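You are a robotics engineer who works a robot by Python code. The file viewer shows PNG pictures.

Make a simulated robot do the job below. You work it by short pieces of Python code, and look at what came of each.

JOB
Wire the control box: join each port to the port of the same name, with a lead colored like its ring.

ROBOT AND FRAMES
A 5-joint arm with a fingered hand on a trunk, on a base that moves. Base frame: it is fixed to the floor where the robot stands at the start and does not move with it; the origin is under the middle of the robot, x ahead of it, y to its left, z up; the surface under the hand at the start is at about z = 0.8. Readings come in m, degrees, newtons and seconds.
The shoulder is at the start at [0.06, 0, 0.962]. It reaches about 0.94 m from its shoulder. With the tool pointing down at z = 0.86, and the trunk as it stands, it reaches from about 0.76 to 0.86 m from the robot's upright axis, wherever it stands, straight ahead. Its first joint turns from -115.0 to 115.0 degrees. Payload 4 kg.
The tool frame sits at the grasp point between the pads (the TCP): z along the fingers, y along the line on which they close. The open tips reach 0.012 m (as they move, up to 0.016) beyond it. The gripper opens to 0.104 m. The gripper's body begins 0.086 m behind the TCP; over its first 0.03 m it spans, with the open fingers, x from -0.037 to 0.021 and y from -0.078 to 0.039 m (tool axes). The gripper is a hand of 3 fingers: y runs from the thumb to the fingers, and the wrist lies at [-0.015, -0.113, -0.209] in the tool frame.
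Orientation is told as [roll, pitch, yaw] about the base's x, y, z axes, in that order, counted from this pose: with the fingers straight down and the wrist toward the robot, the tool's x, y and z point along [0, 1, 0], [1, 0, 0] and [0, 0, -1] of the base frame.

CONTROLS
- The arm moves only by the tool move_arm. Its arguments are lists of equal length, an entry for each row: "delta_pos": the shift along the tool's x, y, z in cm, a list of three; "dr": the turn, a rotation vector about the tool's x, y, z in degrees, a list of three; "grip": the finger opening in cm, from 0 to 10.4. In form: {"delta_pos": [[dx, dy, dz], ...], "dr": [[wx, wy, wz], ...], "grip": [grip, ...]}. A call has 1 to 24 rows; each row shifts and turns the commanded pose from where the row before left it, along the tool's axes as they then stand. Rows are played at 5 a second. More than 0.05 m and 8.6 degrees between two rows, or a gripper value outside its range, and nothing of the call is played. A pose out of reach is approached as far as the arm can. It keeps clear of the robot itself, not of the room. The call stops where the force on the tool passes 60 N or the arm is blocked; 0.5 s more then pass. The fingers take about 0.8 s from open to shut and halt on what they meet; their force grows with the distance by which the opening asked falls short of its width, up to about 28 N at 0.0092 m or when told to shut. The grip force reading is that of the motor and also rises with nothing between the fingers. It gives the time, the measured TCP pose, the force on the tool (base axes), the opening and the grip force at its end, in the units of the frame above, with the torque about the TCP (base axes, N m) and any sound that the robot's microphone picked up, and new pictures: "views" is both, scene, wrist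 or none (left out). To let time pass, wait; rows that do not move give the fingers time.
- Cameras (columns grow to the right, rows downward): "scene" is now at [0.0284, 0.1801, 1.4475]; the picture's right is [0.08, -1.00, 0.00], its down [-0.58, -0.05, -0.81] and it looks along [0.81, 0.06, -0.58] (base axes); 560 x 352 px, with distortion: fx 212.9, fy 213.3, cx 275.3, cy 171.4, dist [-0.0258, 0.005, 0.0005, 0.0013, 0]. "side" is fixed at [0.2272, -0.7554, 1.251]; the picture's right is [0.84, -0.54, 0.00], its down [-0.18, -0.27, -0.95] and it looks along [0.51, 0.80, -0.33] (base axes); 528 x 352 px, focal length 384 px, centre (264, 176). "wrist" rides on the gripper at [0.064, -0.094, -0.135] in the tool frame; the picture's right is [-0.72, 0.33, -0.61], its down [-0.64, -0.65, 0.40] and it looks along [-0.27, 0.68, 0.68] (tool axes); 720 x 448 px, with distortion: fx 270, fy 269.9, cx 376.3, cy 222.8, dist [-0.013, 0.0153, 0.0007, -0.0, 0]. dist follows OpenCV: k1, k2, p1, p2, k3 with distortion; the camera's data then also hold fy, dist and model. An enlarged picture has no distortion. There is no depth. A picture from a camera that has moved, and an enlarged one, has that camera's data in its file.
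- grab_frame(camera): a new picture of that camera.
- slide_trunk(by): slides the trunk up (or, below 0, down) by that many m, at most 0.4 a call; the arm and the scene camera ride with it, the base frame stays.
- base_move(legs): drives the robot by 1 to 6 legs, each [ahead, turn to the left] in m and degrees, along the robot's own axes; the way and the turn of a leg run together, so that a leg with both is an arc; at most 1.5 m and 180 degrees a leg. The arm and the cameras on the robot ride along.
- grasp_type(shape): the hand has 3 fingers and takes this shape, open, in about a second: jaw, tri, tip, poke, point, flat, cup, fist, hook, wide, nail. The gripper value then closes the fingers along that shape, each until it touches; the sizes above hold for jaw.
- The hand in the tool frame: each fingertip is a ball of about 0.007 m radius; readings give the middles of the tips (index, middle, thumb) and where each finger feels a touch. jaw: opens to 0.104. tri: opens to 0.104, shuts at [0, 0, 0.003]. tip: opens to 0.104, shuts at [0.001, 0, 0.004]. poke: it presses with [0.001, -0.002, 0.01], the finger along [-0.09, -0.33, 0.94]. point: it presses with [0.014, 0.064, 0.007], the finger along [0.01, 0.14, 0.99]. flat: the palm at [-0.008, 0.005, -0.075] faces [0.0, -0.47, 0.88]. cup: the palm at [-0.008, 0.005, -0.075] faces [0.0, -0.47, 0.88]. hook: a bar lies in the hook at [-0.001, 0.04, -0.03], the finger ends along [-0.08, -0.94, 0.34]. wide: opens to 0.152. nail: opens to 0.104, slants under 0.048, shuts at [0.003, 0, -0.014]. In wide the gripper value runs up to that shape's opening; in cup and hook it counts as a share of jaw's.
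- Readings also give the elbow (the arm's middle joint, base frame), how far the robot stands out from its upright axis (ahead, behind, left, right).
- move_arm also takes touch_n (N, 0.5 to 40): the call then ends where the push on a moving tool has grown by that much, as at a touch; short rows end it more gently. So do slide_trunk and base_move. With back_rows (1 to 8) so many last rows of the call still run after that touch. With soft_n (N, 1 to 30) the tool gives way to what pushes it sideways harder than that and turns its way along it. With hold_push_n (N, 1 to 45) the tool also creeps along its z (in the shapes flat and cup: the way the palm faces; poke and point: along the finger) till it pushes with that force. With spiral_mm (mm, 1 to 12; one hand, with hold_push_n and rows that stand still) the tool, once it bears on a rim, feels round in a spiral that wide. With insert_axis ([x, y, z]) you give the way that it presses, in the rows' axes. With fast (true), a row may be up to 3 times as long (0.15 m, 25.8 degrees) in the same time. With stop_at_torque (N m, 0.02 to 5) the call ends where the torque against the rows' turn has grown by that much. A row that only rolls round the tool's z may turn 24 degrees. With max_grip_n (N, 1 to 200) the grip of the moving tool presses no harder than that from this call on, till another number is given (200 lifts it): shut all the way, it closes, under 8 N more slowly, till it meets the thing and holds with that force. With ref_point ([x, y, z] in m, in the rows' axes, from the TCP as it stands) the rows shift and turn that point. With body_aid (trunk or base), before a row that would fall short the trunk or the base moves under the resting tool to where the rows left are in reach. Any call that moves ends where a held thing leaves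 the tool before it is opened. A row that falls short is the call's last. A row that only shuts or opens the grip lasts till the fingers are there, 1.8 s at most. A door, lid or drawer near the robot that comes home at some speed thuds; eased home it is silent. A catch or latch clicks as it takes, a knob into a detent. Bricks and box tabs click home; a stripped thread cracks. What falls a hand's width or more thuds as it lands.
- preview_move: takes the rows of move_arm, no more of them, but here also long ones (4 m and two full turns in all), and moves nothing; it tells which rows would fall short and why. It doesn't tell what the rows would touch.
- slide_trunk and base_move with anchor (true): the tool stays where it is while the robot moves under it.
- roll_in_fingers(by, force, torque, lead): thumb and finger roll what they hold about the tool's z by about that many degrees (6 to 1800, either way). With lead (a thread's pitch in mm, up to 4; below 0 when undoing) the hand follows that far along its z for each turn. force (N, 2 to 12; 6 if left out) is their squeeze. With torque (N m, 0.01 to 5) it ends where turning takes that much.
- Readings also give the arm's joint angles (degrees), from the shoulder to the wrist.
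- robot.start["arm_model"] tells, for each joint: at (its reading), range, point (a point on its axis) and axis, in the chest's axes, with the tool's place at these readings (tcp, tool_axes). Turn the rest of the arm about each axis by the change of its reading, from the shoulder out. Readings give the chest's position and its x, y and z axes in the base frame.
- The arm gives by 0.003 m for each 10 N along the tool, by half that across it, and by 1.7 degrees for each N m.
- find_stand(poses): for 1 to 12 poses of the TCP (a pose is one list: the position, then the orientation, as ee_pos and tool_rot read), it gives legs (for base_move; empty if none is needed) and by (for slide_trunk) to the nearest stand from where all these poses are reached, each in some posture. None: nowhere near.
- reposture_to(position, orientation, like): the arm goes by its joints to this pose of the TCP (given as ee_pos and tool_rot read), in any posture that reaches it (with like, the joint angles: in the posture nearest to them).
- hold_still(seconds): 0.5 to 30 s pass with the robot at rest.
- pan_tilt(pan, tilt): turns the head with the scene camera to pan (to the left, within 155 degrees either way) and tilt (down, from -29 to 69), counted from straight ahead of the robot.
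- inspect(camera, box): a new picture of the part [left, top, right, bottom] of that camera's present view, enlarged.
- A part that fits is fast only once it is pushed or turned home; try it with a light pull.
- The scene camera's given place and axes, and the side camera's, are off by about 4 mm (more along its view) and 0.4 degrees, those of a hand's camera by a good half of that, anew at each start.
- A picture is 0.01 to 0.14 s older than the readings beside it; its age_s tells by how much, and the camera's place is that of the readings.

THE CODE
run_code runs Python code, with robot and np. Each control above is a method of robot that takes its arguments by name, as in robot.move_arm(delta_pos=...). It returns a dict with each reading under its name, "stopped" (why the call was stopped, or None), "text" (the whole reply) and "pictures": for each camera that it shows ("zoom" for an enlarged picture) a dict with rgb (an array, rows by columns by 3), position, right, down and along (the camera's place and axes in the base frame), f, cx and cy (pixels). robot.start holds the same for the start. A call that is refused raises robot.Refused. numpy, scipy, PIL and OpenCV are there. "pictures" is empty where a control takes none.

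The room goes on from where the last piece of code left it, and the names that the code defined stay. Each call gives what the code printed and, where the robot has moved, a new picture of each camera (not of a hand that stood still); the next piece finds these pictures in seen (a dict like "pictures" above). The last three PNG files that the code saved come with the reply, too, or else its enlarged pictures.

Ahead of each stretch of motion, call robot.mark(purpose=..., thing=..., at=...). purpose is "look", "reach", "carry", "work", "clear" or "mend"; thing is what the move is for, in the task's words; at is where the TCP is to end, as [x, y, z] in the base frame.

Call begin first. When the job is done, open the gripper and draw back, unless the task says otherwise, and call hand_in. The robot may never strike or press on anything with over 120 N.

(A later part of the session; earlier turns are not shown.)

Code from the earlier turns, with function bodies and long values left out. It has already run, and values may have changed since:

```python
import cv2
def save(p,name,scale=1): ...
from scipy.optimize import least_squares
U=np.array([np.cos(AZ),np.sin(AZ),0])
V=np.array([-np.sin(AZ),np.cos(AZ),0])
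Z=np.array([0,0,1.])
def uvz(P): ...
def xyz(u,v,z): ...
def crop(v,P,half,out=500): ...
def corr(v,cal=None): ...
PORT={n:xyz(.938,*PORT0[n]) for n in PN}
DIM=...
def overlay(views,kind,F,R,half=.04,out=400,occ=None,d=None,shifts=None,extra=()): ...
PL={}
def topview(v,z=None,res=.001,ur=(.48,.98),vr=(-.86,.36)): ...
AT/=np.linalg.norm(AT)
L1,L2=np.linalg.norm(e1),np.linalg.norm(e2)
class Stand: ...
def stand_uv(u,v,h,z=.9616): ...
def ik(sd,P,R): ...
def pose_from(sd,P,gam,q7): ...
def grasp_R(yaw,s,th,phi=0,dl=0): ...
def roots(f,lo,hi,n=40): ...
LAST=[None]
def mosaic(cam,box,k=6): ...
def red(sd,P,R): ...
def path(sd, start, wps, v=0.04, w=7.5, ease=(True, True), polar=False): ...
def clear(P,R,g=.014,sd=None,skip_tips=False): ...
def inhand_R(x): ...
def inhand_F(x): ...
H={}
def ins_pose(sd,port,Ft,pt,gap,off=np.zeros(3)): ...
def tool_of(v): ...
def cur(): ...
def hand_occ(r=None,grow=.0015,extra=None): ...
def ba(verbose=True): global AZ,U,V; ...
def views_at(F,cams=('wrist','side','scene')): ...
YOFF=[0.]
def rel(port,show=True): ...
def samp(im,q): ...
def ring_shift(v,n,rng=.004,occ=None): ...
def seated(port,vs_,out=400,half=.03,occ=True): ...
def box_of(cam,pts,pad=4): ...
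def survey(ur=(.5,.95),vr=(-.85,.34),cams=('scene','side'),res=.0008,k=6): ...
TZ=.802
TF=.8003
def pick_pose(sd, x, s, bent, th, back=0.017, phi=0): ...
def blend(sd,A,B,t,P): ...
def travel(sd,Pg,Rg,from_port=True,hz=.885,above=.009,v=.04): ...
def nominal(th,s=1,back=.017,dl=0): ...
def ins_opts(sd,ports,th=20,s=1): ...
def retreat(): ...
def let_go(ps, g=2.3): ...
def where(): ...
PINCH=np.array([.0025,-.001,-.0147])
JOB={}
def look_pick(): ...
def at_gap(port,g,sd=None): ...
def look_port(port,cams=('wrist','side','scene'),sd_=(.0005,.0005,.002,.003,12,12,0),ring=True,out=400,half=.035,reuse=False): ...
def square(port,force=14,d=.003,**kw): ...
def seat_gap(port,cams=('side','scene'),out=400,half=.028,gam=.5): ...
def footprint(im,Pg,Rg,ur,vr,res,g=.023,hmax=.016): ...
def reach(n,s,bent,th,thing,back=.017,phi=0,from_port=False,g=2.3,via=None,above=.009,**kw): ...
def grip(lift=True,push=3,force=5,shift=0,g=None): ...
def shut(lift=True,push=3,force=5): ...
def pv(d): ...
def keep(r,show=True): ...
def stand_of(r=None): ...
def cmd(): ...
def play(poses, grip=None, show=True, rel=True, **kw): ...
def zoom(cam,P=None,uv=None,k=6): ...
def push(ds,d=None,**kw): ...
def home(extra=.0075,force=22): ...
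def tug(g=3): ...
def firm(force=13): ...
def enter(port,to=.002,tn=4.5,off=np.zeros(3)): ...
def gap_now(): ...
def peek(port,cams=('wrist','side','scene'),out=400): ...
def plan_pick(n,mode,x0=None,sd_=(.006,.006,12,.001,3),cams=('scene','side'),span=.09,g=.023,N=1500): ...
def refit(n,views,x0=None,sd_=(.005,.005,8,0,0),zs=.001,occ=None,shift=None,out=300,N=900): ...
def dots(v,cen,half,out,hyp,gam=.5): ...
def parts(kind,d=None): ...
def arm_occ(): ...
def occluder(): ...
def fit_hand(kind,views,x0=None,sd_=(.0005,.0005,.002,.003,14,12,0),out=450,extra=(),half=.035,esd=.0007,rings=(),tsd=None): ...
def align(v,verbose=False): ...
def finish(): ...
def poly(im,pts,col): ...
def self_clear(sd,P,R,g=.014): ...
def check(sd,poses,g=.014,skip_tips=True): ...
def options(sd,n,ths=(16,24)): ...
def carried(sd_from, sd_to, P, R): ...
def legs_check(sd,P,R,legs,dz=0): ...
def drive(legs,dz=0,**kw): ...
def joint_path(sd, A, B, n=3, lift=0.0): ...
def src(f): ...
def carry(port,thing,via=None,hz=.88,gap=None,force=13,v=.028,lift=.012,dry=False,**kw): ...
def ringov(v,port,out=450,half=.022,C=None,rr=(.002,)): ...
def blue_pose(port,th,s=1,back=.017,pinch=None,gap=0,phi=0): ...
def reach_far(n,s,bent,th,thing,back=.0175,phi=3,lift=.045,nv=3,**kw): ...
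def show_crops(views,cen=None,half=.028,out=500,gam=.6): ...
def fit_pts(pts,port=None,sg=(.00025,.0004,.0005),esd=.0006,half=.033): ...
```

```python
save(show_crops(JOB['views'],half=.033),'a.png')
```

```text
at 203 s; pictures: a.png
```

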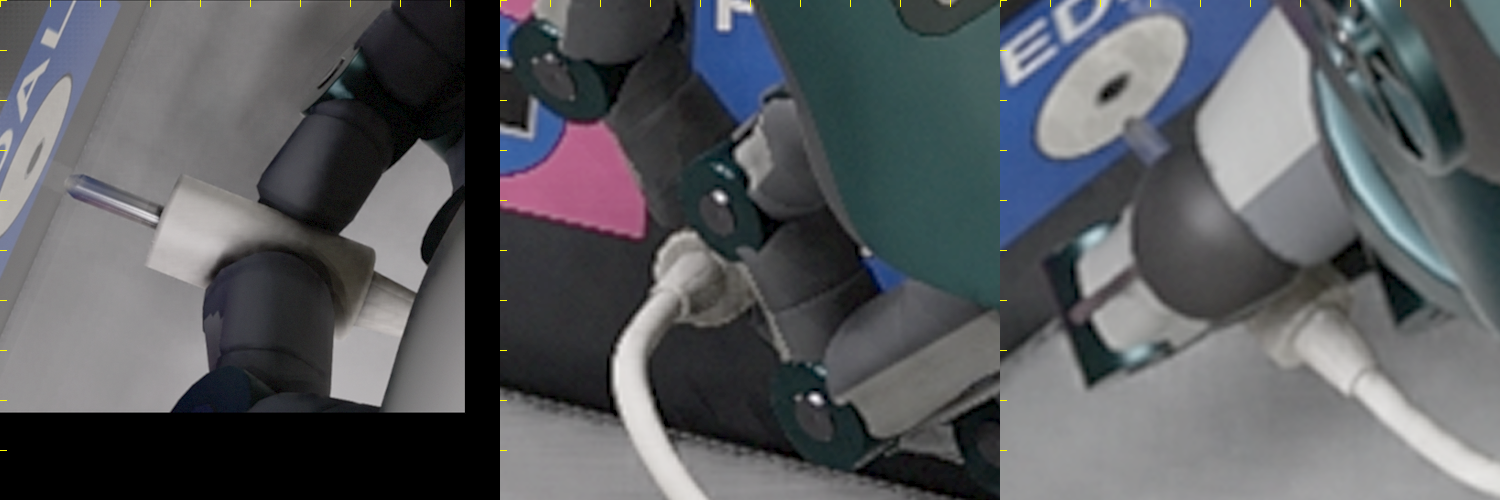

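```python
save(fit_pts([(0,14,(66,181)),(0,0,(166,221)),(0,-27.7,(358,294)),(1,-27.7,(202,277)),(1,-38.2,(166,302)),(2,14,(127,122)),(2,-38.2,(363,382))]),'a.png')
```

```text
in hand: off [-0.5 -3.1] back 16.4 th 26.9 dl -2.6 roll -0.0 e [0.4 0.2 0.2] res [-0.3 -0.1 -1.2 -0.9  1.   1.1 -0.8  0.4  0.3 -0.1 -0.1  0.1  0.9 -0.4  0.1 -0.1]
tip-port uvz mm [-5.2  1.3 -1.2] face gap 19.2 yaw 2.1 pitch -0.8
at 203 s; pictures: a.png
```

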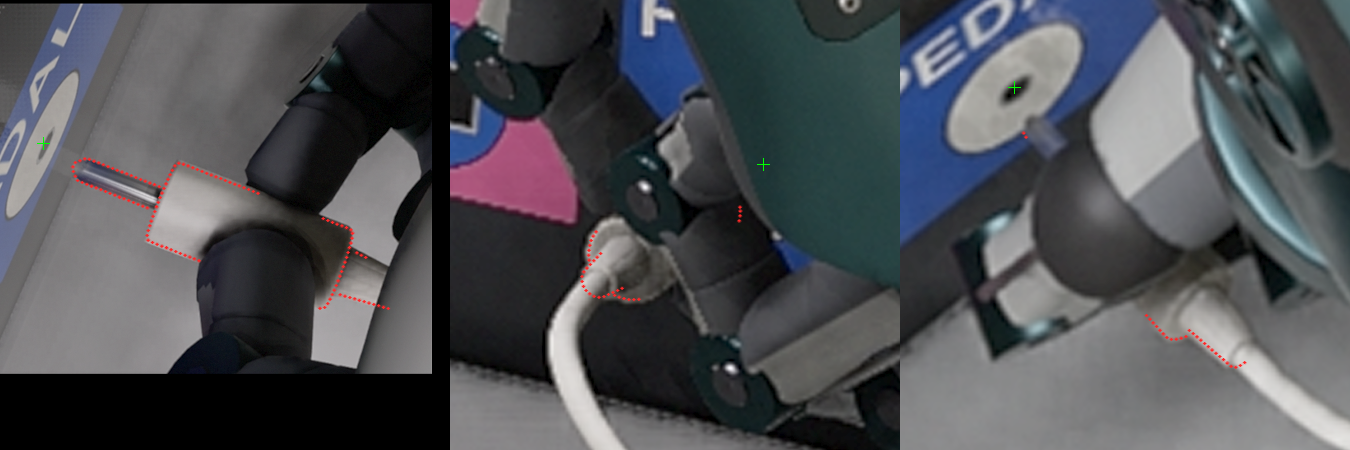

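```python
r=enter('cPEDAL',off=-.0003*V+.0002*Z); save(peek('cPEDAL'),'a.png')
```

```text
t 205.4 stop: stopped in row 11: the force on the tool changed by as much as was ask | uvz [ 0.9175 -0.3446  0.8369] F [ 1.5  0.7 -0.1] w 0.0068 ff 13.4 q [-63, 37, 110, 13, 106] {'touch': [[0.002, 0.0044, -0.0107], None, [0.0027, -0.0081, -0.0114]]}
gap by the hand 6.5 mm [[0.0035, 0.0095, -0.0142], [-0.0095, -0.0028, -0.0591], [0.0032, -0.0121, -0.0151]]
at 206 s; pictures: scene, wrist, side, a.png
```

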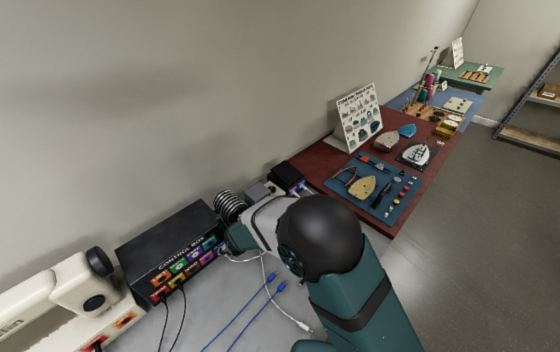

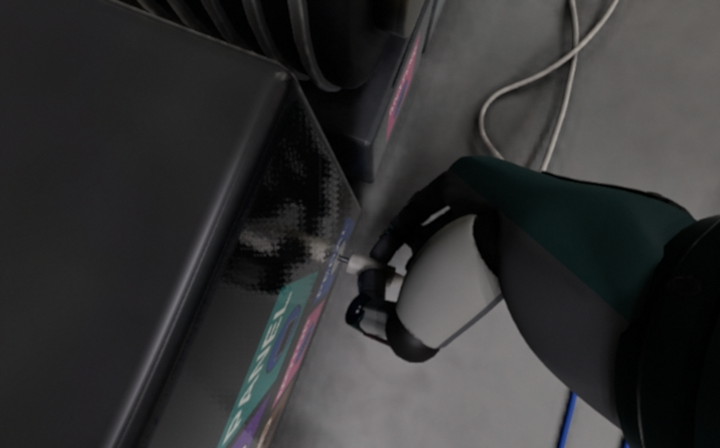

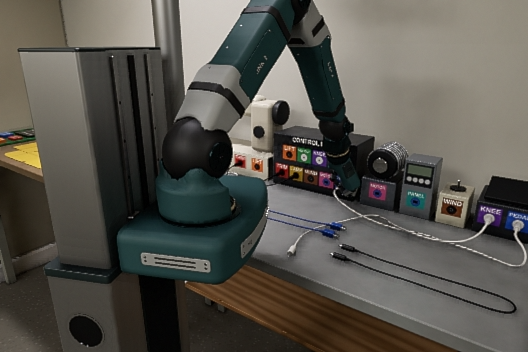

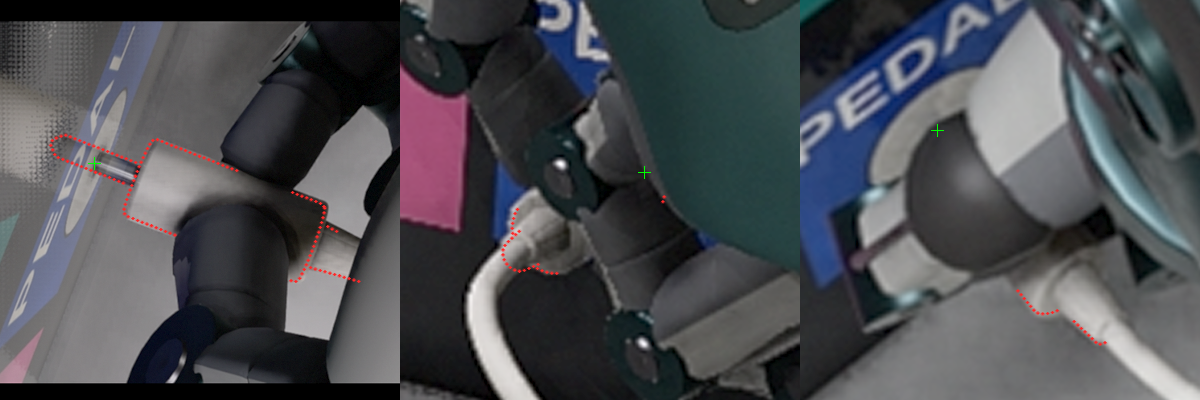

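```python
save(finish(),'a.png')
vs,ims=survey(ur=(.5,.95),vr=(-.85,-.1),cams=('scene','side'),res=.0009); save(np.hstack(ims),'b.png')
```

```text
t 207.6 stop:  | uvz [ 0.9275 -0.3442  0.8359] F [-9.3  0.2  3.4] w 0.0059 ff 21.8 q [-63, 38, 108, 14, 106] {'touch': [[-0.0003, 0.0034, -0.0091], None, [0.002, -0.008, -0.0099]]}
  err mm [-4.   0.6 -1. ] deg [ 0.01  0.12 -0.16]
gap by the hand -3.5 mm [[0.0027, 0.0087, -0.0138], [-0.0095, -0.0028, -0.0591], [0.0011, -0.0125, -0.015]]
NO SNAP
at 208 s; pictures: scene, wrist, side, a.png, b.png
```

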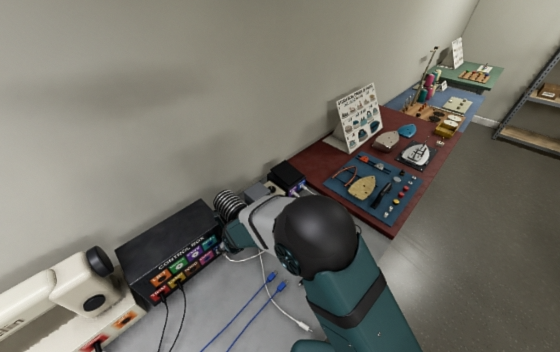

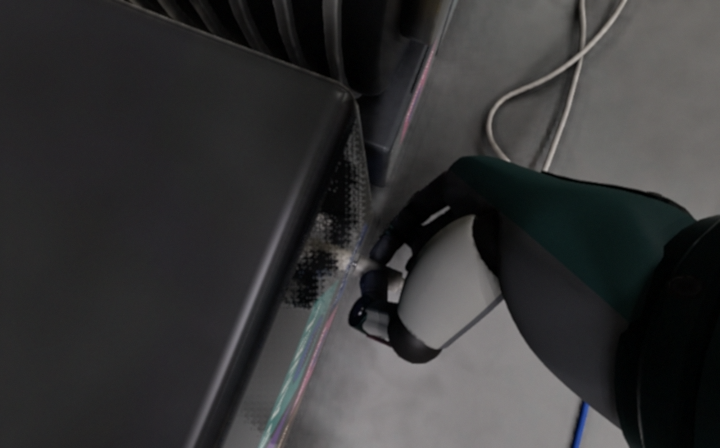

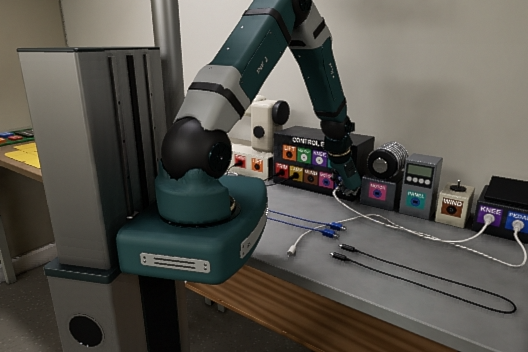

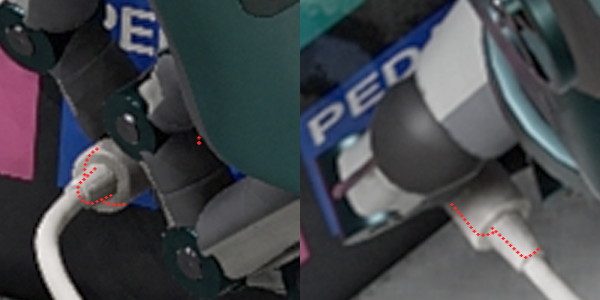

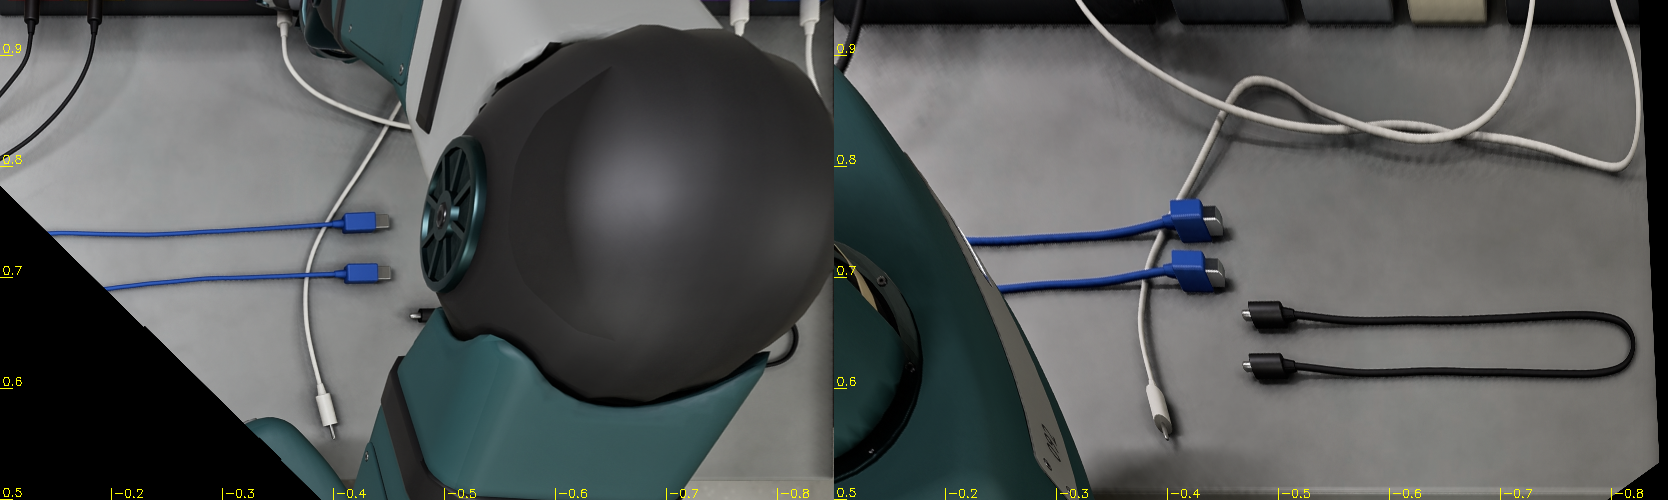

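```python
JOB['views']=views_at(PORT['cPEDAL']-.016*U)
a=show_crops(JOB['views'],cen=PORT['cPEDAL']-.016*U,half=.028,gam=.5); save(a,'a.png')
save(seated('cPEDAL',JOB['views'],out=500,half=.028),'b.png'); print(LAST[0]['torque'] if 'torque' in LAST[0] else LAST[0].keys())
```

```text
dict_keys(['stopped', 'text', 'time', 'ee_pos', 'tool_rot', 'force', 'moment', 'gripper_width', 'finger_force', 'shape', 'fingertips', 'touch', 'joint angles', 'elbow', "joints allow a turn about the tool's z of", 'trunk travel left (down, up)', 'robot x, y, heading', 'stands out', 'chest position', 'chest axes', 'head pan, tilt', 'pictures', 'Pc', 'Rc', 'R', 'free', 'P'])
at 208 s; pictures: a.png, b.png
```

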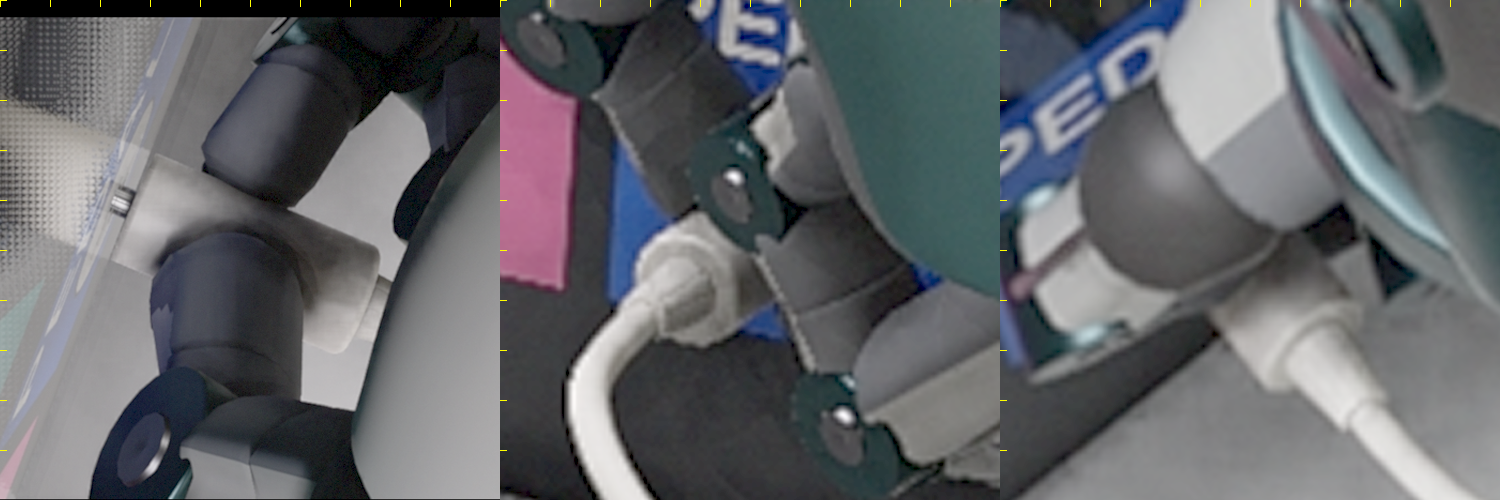

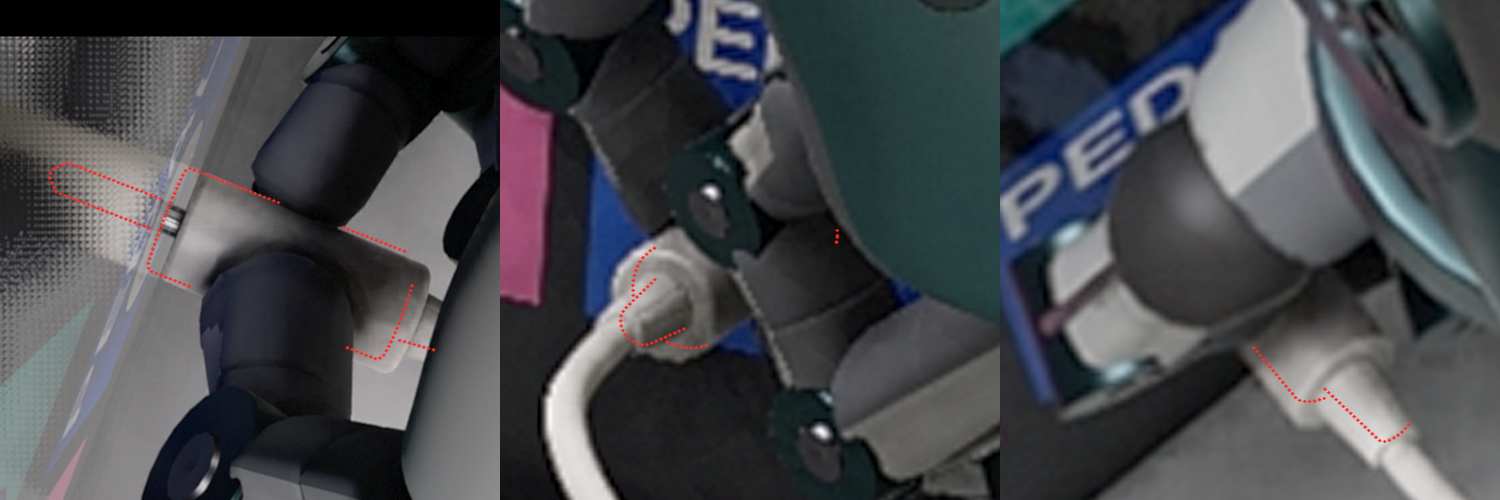

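```python
r=push([0,0,.0012,.0024,.0036],max_grip_n=28); print(r['fingertips'],gap_now())
save(seated('cPEDAL',views_at(PORT['cPEDAL']-.016*U),out=400,half=.028),'a.png')
```

```text
t 208.6 stop:  | uvz [ 0.9295 -0.3443  0.8365] F [-12.1   0.8   0.8] w 0.006 ff 28.0 q [-63, 38, 107, 15, 106] {'touch': [[0.0012, 0.0043, -0.0092], None, [0.0023, -0.0081, -0.0097]], 'heard': 'snap'}
  err mm [-5.5  0.7 -0.5] deg [ 0.11  0.22 -0.18]
[[0.0037, 0.0096, -0.0131], [-0.0095, -0.0028, -0.0591], [0.0006, -0.0119, -0.0152]] -0.005545559379275822
at 209 s; pictures: scene, wrist, side, a.png
```

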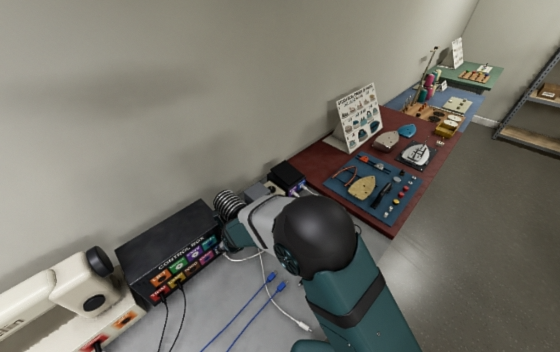

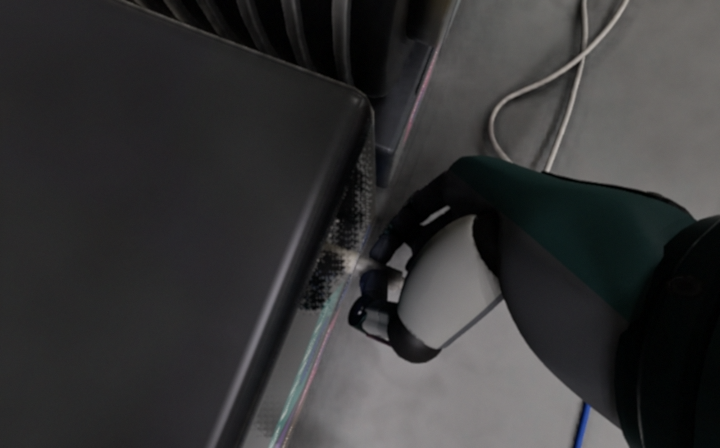

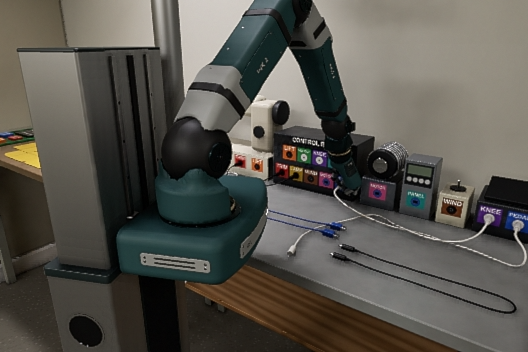

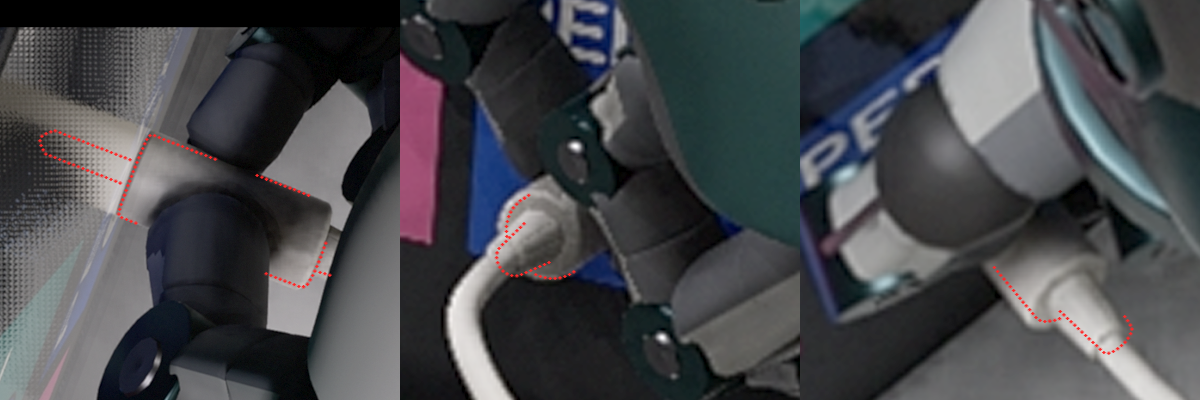

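```python
save(tug(),'a.png')
home.__defaults__=(.008,27)
```

```text
pull 3.1 N ff 3.3 None None moved 3.9
at 210 s; pictures: scene, wrist, side, a.png
```

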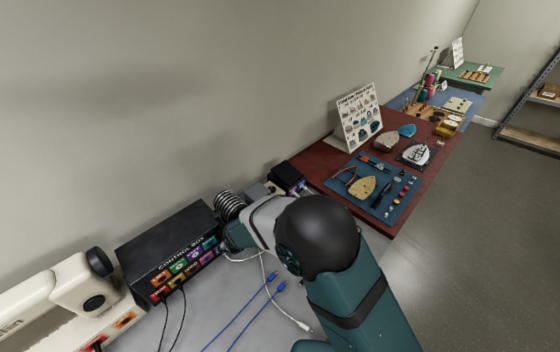

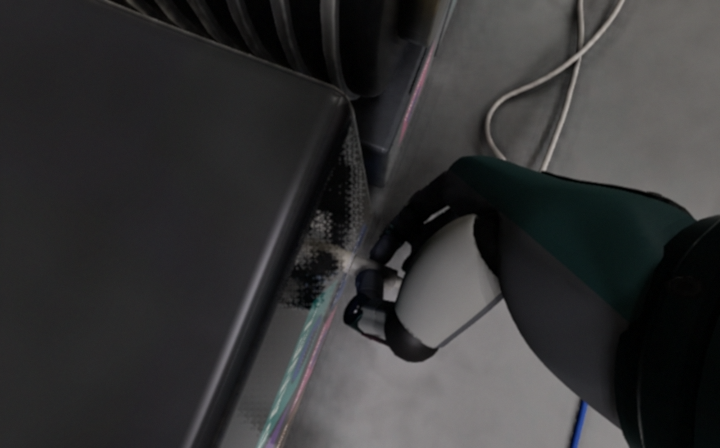

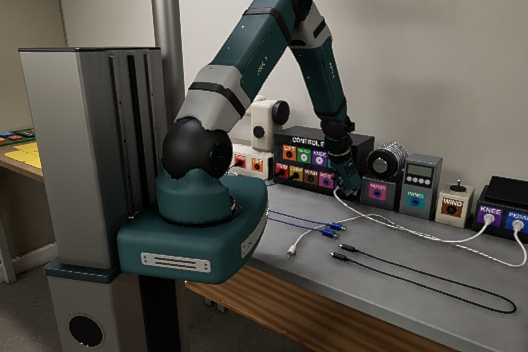

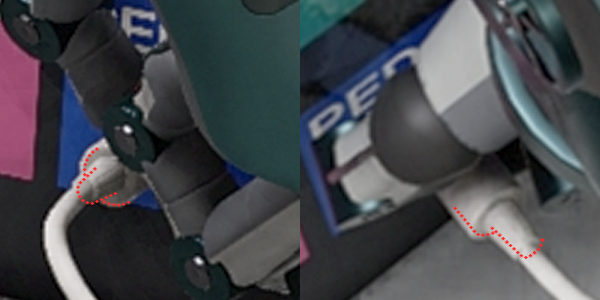

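```python
print(LAST[0]['trunk travel left (down, up)'],AT,L1,L2)
vsd=corr(mosaic('side',box_of('side',[xyz(u,v,TZ) for u in (.58,.7) for v in (-.56,-.43)],1)))
for n in ('k4a','k4b'): PL[n][1]=-.472; im=refit(n,[vsd],sd_=(.003,.004,4,0,0),out=250)
save(im,'a.png')
for ax,hd in (((.34,-.50),-68),((.33,-.55),-68),((.28,-.55),-60),((.24,-.57),-50)):
    for z in (1.08,1.2,1.28,1.36):
        sd=stand_uv(*ax,hd,z); out=[]
        for n in ('k4a','k4b'):
            o=pick_pose(sd,PL[n],1,1,22,.0175,3)
            out.append('-' if o is None else '%s dl%.0f mg%.0f body%.2f q%s'%(n,o[2],ik(sd,*o[:2])['mg'],self_clear(sd,*o[:2]),ik(sd,*o[:2])['q'].round().astype(int).tolist()))
        for p in ('dWIND','cWIND'):
            o=ins_pose(sd,p,*nominal(18,1),0); out.append('%s mg%.0f'%(p,ik(sd,*o)['mg']))
        print(ax,hd,z,' | '.join(out))
```

```text
[-0.593, 0.397] [-0.      0.6018  0.7986] 0.3413931897387527 0.3565296481360281
k4a [ 0.6187 -0.4777 90.4681  0.802  -0.3474] [('side', 173, 0.89)] moved [ 0.1 -5.7]
k4b [ 0.6646 -0.4773 90.7417  0.802  -0.5415] [('side', 173, 0.87)] moved [ 0.  -5.3]
(0.34, -0.5) -68 1.08 k4a dl-22 mg-19 body-0.05 q[-75, 37, 166, -63, 36] | k4b dl-23 mg-13 body-0.05 q[-74, 34, 160, -53, 36] | dWIND mg44 | cWIND mg15
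(0.34, -0.5) -68 1.2 k4a dl-22 mg-4 body-0.05 q[-75, 70, 151, -80, 36] | k4b dl-23 mg1 body-0.05 q[-74, 64, 146, -70, 36] | dWIND mg49 | cWIND mg15
(0.34, -0.5) -68 1.28 k4a dl-22 mg9 body-0.04 q[-75, 85, 138, -82, 36] | k4b dl-23 mg13 body-0.02 q[-74, 80, 134, -73, 36] | dWIND mg56 | cWIND mg15
(0.34, -0.5) -68 1.36 k4a dl-22 mg23 body-0.00 q[-75, 97, 124, -80, 36] | k4b dl-23 mg27 body0.01 q[-74, 93, 120, -73, 36] | dWIND mg57 | cWIND mg15
(0.33, -0.55) -68 1.08 k4a dl-12 mg-16 body-0.05 q[-84, 35, 163, -57, 36] | k4b dl-14 mg-9 body-0.05 q[-82, 33, 156, -49, 36] | dWIND mg45 | cWIND mg12
(0.33, -0.55) -68 1.2 k4a dl-12 mg-1 body-0.05 q[-84, 67, 148, -75, 36] | k4b dl-14 mg4 body-0.04 q[-82, 63, 143, -65, 36] | dWIND mg50 | cWIND mg12
(0.33, -0.55) -68 1.28 k4a dl-12 mg11 body-0.03 q[-84, 82, 136, -77, 36] | k4b dl-14 mg15 body-0.00 q[-82, 78, 132, -69, 36] | dWIND mg51 | cWIND mg12
(0.33, -0.55) -68 1.36 k4a dl-12 mg25 body0.01 q[-84, 95, 122, -76, 36] | k4b dl-14 mg29 body0.02 q[-82, 91, 118, -69, 36] | dWIND mg51 | cWIND mg12
(0.28, -0.55) -60 1.08 k4a dl-15 mg-10 body-0.05 q[-74, 33, 157, -49, 36] | k4b dl-17 mg-3 body-0.03 q[-72, 33, 150, -42, 36] | dWIND mg55 | cWIND mg22
(0.28, -0.55) -60 1.2 k4a dl-15 mg3 body-0.05 q[-74, 63, 144, -66, 36] | k4b dl-17 mg9 body-0.02 q[-72, 60, 138, -58, 36] | dWIND mg59 | cWIND mg22
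(0.28, -0.55) -60 1.28 k4a dl-15 mg15 body-0.01 q[-74, 78, 132, -70, 36] | k4b dl-17 mg20 body0.01 q[-72, 75, 127, -62, 36] | dWIND mg59 | cWIND mg22
(0.28, -0.55) -60 1.36 k4a dl-15 mg28 body0.01 q[-74, 92, 119, -70, 36] | k4b dl-17 mg33 body0.02 q[-72, 89, 114, -62, 36] | dWIND mg59 | cWIND mg10
(0.24, -0.57) -50 1.08 k4a dl-14 mg-4 body-0.05 q[-65, 33, 151, -44, 36] | k4b dl-16 mg3 body-0.01 q[-63, 34, 144, -37, 36] | dWIND mg63 | cWIND mg32
(0.24, -0.57) -50 1.2 k4a dl-14 mg7 body-0.04 q[-65, 61, 140, -60, 36] | k4b dl-16 mg14 body-0.00 q[-63, 59, 133, -52, 36] | dWIND mg67 | cWIND mg32
(0.24, -0.57) -50 1.28 k4a dl-14 mg19 body-0.01 q[-65, 76, 128, -64, 36] | k4b dl-16 mg24 body0.01 q[-63, 74, 123, -56, 36] | dWIND mg67 | cWIND mg10
(0.24, -0.57) -50 1.36 k4a dl-14 mg32 body0.01 q[-65, 89, 115, -64, 36] | k4b dl-16 mg37 body0.03 q[-63, 87, 110, -57, 36] | dWIND mg56 | cWIND mg-21
at 210 s; pictures: a.png
```

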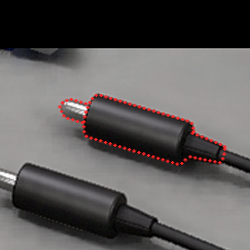

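```python
def eval_s4(ax,hd,z,th=22):
    sd=stand_uv(*ax,hd,z); out=[]
    for n in ('k4a','k4b'):
        o=pick_pose(sd,PL[n],1,1,th,.0175,3)
        out.append('-' if o is None else '%s dl%.0f mg%.0f body%.2f q%s'%(n,o[2],ik(sd,*o[:2])['mg'],self_clear(sd,*o[:2]),ik(sd,*o[:2])['q'].round().astype(int).tolist()))
    for p in ('dWIND','cWIND'):
        o=ins_pose(sd,p,*nominal(18,1),0); out.append('%s mg%.0f'%(p,ik(sd,*o)['mg']))
    print(ax,hd,z,' | '.join(out))
for ax,hd in (((.27,-.58),-25),((.27,-.59),0),((.24,-.60),-10),((.23,-.62),0)):
    for z in (1.08,1.16,1.22,1.28): eval_s4(ax,hd,z)
save(robot.grab_frame(camera='side')['pictures']['side']['rgb'],'a.png')
```

```text
(0.27, -0.58) -25 1.08 k4a dl-13 mg-12 body-0.03 q[-40, 33, 159, -52, 36] | k4b dl-16 mg-5 body0.01 q[-38, 33, 152, -44, 36] | dWIND mg52 | cWIND mg39
(0.27, -0.58) -25 1.16 k4a dl-13 mg-4 body-0.03 q[-40, 55, 151, -65, 36] | k4b dl-16 mg2 body0.01 q[-38, 52, 145, -57, 36] | dWIND mg54 | cWIND mg39
(0.27, -0.58) -25 1.22 k4a dl-13 mg4 body-0.00 q[-40, 68, 143, -70, 36] | k4b dl-16 mg10 body0.03 q[-38, 65, 137, -62, 36] | dWIND mg58 | cWIND mg39
(0.27, -0.58) -25 1.28 k4a dl-13 mg13 body0.02 q[-40, 79, 134, -72, 36] | k4b dl-16 mg18 body0.04 q[-38, 76, 129, -64, 36] | dWIND mg63 | cWIND mg39
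(0.27, -0.59) 0 1.08 k4a dl-16 mg-13 body-0.00 q[-12, 34, 160, -54, 36] | k4b dl-18 mg-6 body0.04 q[-11, 33, 153, -46, 36] | dWIND mg51 | cWIND mg40
(0.27, -0.59) 0 1.16 k4a dl-16 mg-5 body-0.00 q[-12, 56, 152, -67, 36] | k4b dl-18 mg1 body0.04 q[-11, 53, 146, -58, 36] | dWIND mg53 | cWIND mg40
(0.27, -0.59) 0 1.22 k4a dl-16 mg3 body0.03 q[-12, 69, 144, -72, 36] | k4b dl-18 mg8 body0.06 q[-11, 65, 139, -64, 36] | dWIND mg57 | cWIND mg40
(0.27, -0.59) 0 1.28 k4a dl-16 mg12 body0.06 q[-12, 80, 135, -74, 36] | k4b dl-18 mg17 body0.08 q[-11, 77, 130, -66, 36] | dWIND mg62 | cWIND mg40
(0.24, -0.6) -10 1.08 k4a dl-14 mg-8 body0.02 q[-25, 33, 155, -47, 36] | k4b dl-16 mg-1 body0.06 q[-23, 33, 148, -40, 36] | dWIND mg58 | cWIND mg40
(0.24, -0.6) -10 1.16 k4a dl-14 mg-0 body0.02 q[-25, 53, 147, -60, 36] | k4b dl-16 mg6 body0.06 q[-23, 51, 141, -52, 36] | dWIND mg60 | cWIND mg40
(0.24, -0.6) -10 1.22 k4a dl-14 mg7 body0.04 q[-25, 66, 140, -65, 36] | k4b dl-16 mg13 body0.08 q[-23, 64, 134, -57, 36] | dWIND mg64 | cWIND mg40
(0.24, -0.6) -10 1.28 k4a dl-14 mg16 body0.06 q[-25, 77, 131, -68, 36] | k4b dl-16 mg21 body0.09 q[-23, 75, 126, -60, 36] | dWIND mg70 | cWIND mg30
(0.23, -0.62) 0 1.08 k4a dl-13 mg-6 body0.04 q[-16, 33, 153, -45, 36] | k4b dl-15 mg1 body0.09 q[-14, 34, 146, -39, 36] | dWIND mg60 | cWIND mg39
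(0.23, -0.62) 0 1.16 k4a dl-13 mg1 body0.04 q[-16, 53, 146, -58, 36] | k4b dl-15 mg8 body0.09 q[-14, 51, 139, -50, 36] | dWIND mg63 | cWIND mg39
(0.23, -0.62) 0 1.22 k4a dl-13 mg9 body0.06 q[-16, 65, 138, -63, 36] | k4b dl-15 mg15 body0.10 q[-14, 63, 132, -55, 36] | dWIND mg66 | cWIND mg36
(0.23, -0.62) 0 1.28 k4a dl-13 mg17 body0.08 q[-16, 76, 130, -65, 36] | k4b dl-15 mg23 body0.11 q[-14, 74, 124, -58, 36] | dWIND mg73 | cWIND mg18
at 210 s; pictures: a.png
```

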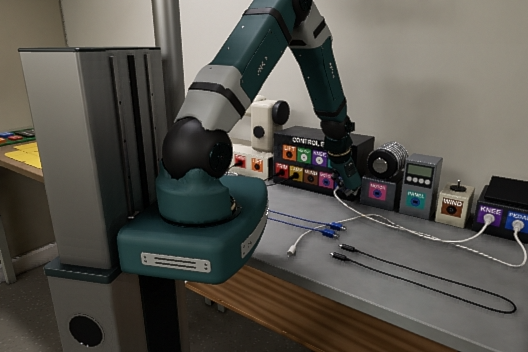

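```python
s0=stand_of()
for z in (1.28,1.32,1.36):
    sd=Stand(s0.xy,s0.hd,z)
    for n in ('k4a','k4b'):
        out=[]
        for th in (-22,-14,-6):
            o=pick_pose(sd,PL[n],1,1,th,.0175,2)
            out.append('-' if o is None else 'th%d dl%.0f mg%.0f body%.3f cl%s q%s'%(th,o[2],ik(sd,*o[:2])['mg'],self_clear(sd,*o[:2]),clear(*o[:2],.023,sd,True),ik(sd,*o[:2])['q'].round().astype(int).tolist()))
        print(z,n,'\n    '.join(out))
    ins_opts(sd,['dWIND','cWIND'],18,1)
sd=Stand(s0.xy,s0.hd,1.32)
def pivot_pose(sd,G,s,bent,th,phi=2,pinch=None):
    # pinch point at G, closing line level, any yaw that five joints allow
    pin=PINCH if pinch is None else pinch; f=lambda y:(lambda R:(G-R@pin,R))(grasp_R(y,s,th,phi))
    o=[y for y in roots(lambda y:ik(sd,*f(y))['off'],-180,180,73) if ik(sd,*f(y))['gam']*bent>0]
    return (*f(o[0]),o[0])
for n in ('k4a','k4b'):
    G=xyz(PL[n][0],PL[n][1]-.0175,TF+.0085)
    for th in (-14,0,14,28):
        P,R,y=pivot_pose(sd,G,1,1,th); print(n,th,'yaw %.0f'%y,'mg %.0f body %.3f'%(ik(sd,P,R)['mg'],self_clear(sd,P,R)),clear(P,R,.008,sd,True),ik(sd,P,R)['q'].round())
ur,vr=(.55,.78),(-.62,-.39); t=topview(vsd,TZ+.004,.00046,ur,vr); o=pick_pose(sd,PL['k4a'],1,1,-14,.0175,2)
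save(footprint(t,o[0],o[1],ur,vr,.00046),'a.png')
```

```text
1.28 k4a th-22 dl-3 mg12 body0.024 cl(0.0095, 'table', 'index4') q[-36, 77, 135, -72, -35]
    th-14 dl-14 mg12 body0.030 cl(0.0105, 'table', 'index4') q[-35, 75, 135, -67, -24]
    th-6 dl-25 mg12 body0.034 cl(0.0112, 'table', 'index4') q[-34, 74, 135, -64, -10]
1.28 k4b th-22 dl0 mg16 body0.034 cl(0.0095, 'table', 'index4') q[-40, 74, 131, -65, -35]
    th-14 dl-10 mg17 body0.041 cl(0.0105, 'table', 'index4') q[-39, 72, 130, -60, -24]
    th-6 dl-21 mg17 body0.046 cl(0.0112, 'table', 'index4') q[-38, 72, 130, -57, -10]
  dWIND s+1 mg77 D0.612 q[-35, 76, 70, 18, 68] roll29 (0.0094, 'wind', 'index4')
  cWIND s+1 mg37 D0.538 q[-75, 68, 92, 6, 109] roll40 (0.0093, 'cbox', 'index4')
1.32 k4a th-22 dl-3 mg18 body0.038 cl(0.0095, 'table', 'index4') q[-36, 84, 129, -73, -35]
    th-14 dl-14 mg18 body0.044 cl(0.0105, 'table', 'index4') q[-35, 82, 129, -68, -24]
    th-6 dl-25 mg19 body0.049 cl(0.0112, 'table', 'index4') q[-34, 81, 128, -65, -10]
1.32 k4b th-22 dl0 mg23 body0.044 cl(0.0095, 'table', 'index4') q[-40, 81, 124, -66, -35]
    th-14 dl-10 mg23 body0.050 cl(0.0105, 'table', 'index4') q[-39, 79, 124, -61, -24]
    th-6 dl-21 mg23 body0.056 cl(0.0112, 'table', 'index4') q[-38, 79, 124, -58, -10]
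  dWIND s+1 mg70 D0.627 q[-35, 82, 64, 17, 68] roll29 (0.0094, 'wind', 'index4')
  cWIND s+1 mg37 D0.556 q[-75, 74, 87, 5, 109] roll40 (0.0093, 'cbox', 'index4')
1.36 k4a th-22 dl-3 mg25 body0.051 cl(0.0095, 'table', 'index4') q[-36, 90, 122, -72, -35]
    th-14 dl-14 mg25 body0.057 cl(0.0105, 'table', 'index4') q[-35, 89, 122, -68, -24]
    th-6 dl-25 mg25 body0.062 cl(0.0112, 'table', 'index4') q[-34, 88, 122, -65, -10]
1.36 k4b th-22 dl0 mg29 body0.053 cl(0.0095, 'table', 'index4') q[-40, 88, 118, -66, -35]
    th-14 dl-10 mg30 body0.059 cl(0.0105, 'table', 'index4') q[-39, 86, 117, -61, -24]
    th-6 dl-21 mg30 body0.065 cl(0.0112, 'table', 'index4') q[-38, 86, 117, -58, -10]
  dWIND s+1 mg53 D0.645 q[-35, 89, 57, 17, 68] roll29 (0.0094, 'wind', 'index4')
  cWIND s+1 mg37 D0.576 q[-75, 80, 81, 4, 109] roll40 (0.0093, 'cbox', 'index4')
k4a -14 yaw 77 mg 18 body 0.044 (0.0107, 'table', 'index4') [-35.  82. 129. -68. -24.]
k4a 0 yaw 56 mg 19 body 0.051 (0.0117, 'table', 'index4') [-33.  82. 128. -65.   0.]
k4a 14 yaw 36 mg 19 body 0.050 (0.0117, 'table', 'middle3') [-31.  84. 128. -70.  24.]
k4a 28 yaw 20 mg 20 body 0.049 (0.007, 'table', 'middle3') [-30.  90. 127. -81.  43.]
k4b -14 yaw 81 mg 23 body 0.050 (0.0107, 'table', 'index4') [-39.  79. 124. -61. -24.]
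k4b 0 yaw 60 mg 23 body 0.058 (0.0117, 'table', 'index4') [-37.  79. 124. -58.   0.]
k4b 14 yaw 40 mg 23 body 0.057 (0.0117, 'table', 'middle3') [-35.  82. 124. -63.  24.]
k4b 28 yaw 25 mg 24 body 0.054 (0.007, 'table', 'middle3') [-35.  87. 123. -74.  43.]
at 210 s; pictures: a.png
```

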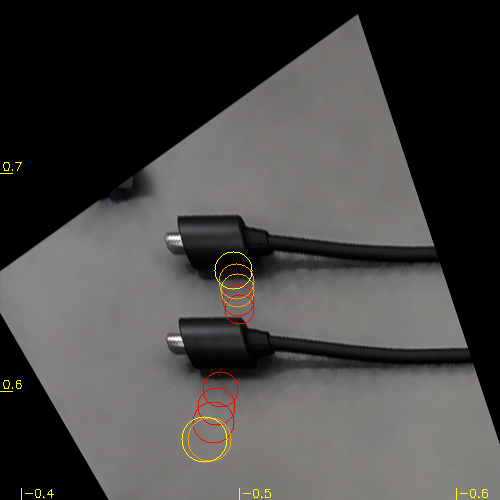

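```python
sd=stand_of(); P,R=cur(); w=retreat(); E=xyz(.835,-.385,.875); w.append((E,pose_from(sd,E,*(red(sd,*w[-1])[3:]+[2,-18]))))
ps=path(sd,(P,R),w); check(sd,ps,.023)
robot.mark(purpose='clear',thing='control box PEDAL plug',at=E.round(3).tolist())
r=let_go(ps,2.3)
sd2=Stand(sd.xy,sd.hd,sd.z+.24); Pg,Rg,dl=pick_pose(sd2,PL['k4a'],1,1,-17,.0175,2)
robot.mark(purpose='reach',thing='black lead for WIND',at=Pg.round(3).tolist())
keep(robot.slide_trunk(by=.24)); where()
a=plan_pick('k4a',(1,1,-17,.0175,2),sd_=(.002,.002,3,0,0),cams=('scene','side')); save(a,'a.png')
```

```text
rows 6 margin 21 clear (0.0087, 'cPEDAL', 'middle3') at row 0 body 0.115 end q [-57.  23. 126.   9.  84.]
t 212.1 stop:  | uvz [ 0.8344 -0.3844  0.8751] F [-0.5  1.2 -0.1] w 0.0232 ff 0.0 q [-57, 23, 126, 9, 84] {}
t 215.6 stop:  | uvz [ 0.8348 -0.3852  1.1143] F [ 0.3  0.1 -0.1] w 0.0232 ff 0.0 q [-57, 23, 126, 9, 84] {}
axis [ 0.334 -0.286] heading -66.6 shoulder [ 0.358 -0.341  1.318] out [0.36, 0.286, 0.434, 0.326]
k4a [ 0.6194 -0.4777 90.2431  0.8018 -0.5251] [('scene', 122, 0.78), ('side', 173, 0.89)] moved [0.7 0.1]
k4a s-1 bent-1 [th16 dl-10 mg17 body0.13] [th24 dl-3 mg28 body0.13]
at 216 s; pictures: scene, wrist, side, a.png
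```

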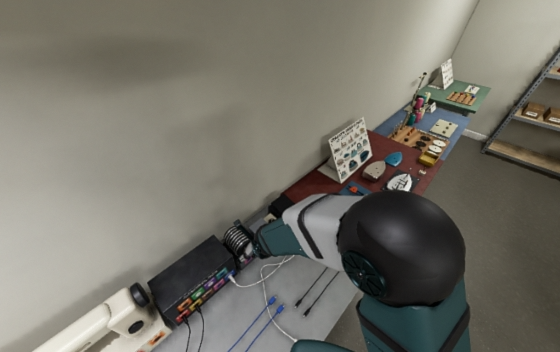

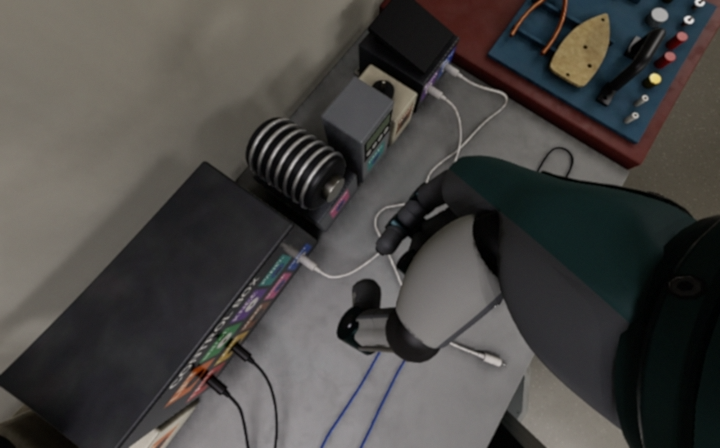

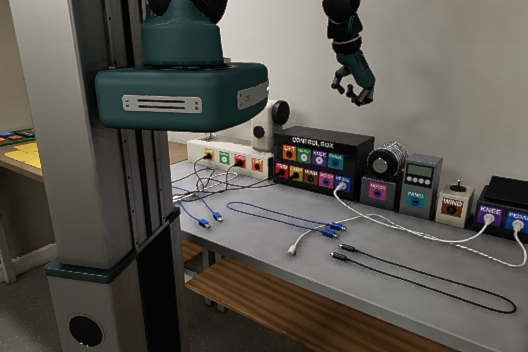

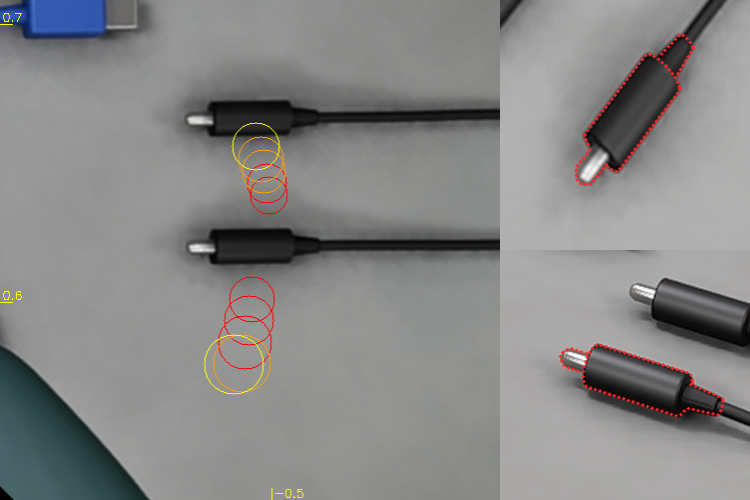

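```python
sd=stand_of(); Pg,Rg,dl=pick_pose(sd,PL['k4a'],1,1,-17,.0175,2); top=(Pg+.04*Z,Rg); A=cur()
via=[blend(sd,A,top,.55,xyz(.70,-.465,.95))]
save(reach('k4a',1,1,-17,'black lead for WIND',back=.0175,phi=2,via=via,w=8.2),'a.png')
```

```text
rows 15 margin 6 clear (0.0191, 'table', 'index4') at row 14 body 0.019 end q [-36.  81. 130. -69. -28.]
t 218.9 stop:  | uvz [ 0.6174 -0.5021  0.8049] F [-0.1 -0.3 -0.7] w 0.0232 ff 0.1 q [-35, 81, 130, -70, -28] {}
  err mm [-1.5 -0.3  0.4] deg [-0.27 -0.11  0.07]
k4a [ 0.621  -0.4756 90.0465  0.802  -0.8595] [('wrist', 135, 0.79)] moved [1.5 2.1]
to go mm [ 3.1  2.3 -9.4] dl -9 turn 0.5
at 219 s; pictures: scene, wrist, side, a.png
```

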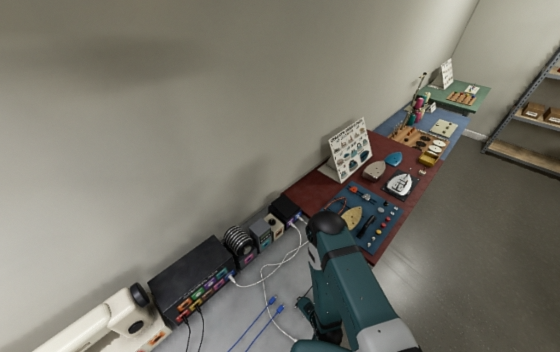

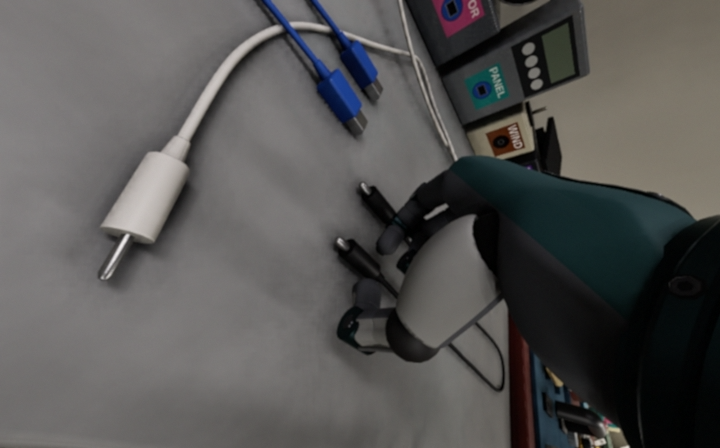

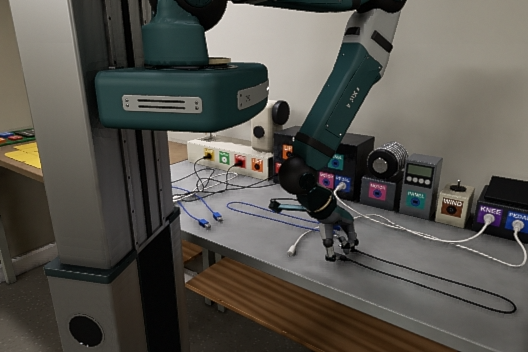

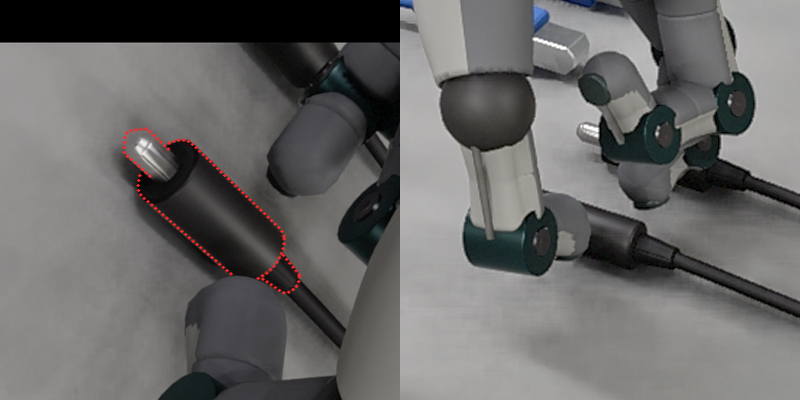

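```python
save(grip(push=4,lift=False),'a.png')
P,R=cur(); ft=np.array(LAST[0]['fingertips']); print(uvz(P+ft@R.T).round(4), uvz(P+R@H['F']).round(4))
```

```text
down: stopped in row 7: th tips z [0.8085 0.8102] off [2.5 0.2 0.7] [[0.006, 0.0135, -0.0066], None, None]
t 221.9 stop:  | uvz [ 0.6224 -0.4999  0.7953] F [ 0.9 -0.   1.4] w 0.0107 ff 5.5 q [-36, 82, 129, -70, -28] {'touch': [[0.0029, 0.0092, -0.0101], None, [0.0043, -0.0088, -0.0142]]}
in hand: off [0.3 0.3] back 17.1 th -16.2 dl -5.1 roll 0.0 [('wrist', 118, 0.7)] e [-0.  0.  0.]
[[ 0.6345 -0.4948  0.8073]
 [ 0.6205 -0.4932  0.8456]
 [ 0.6099 -0.4903  0.8105]] [ 0.6226 -0.4754  0.809 ]
at 222 s; pictures: scene, wrist, side, a.png
```

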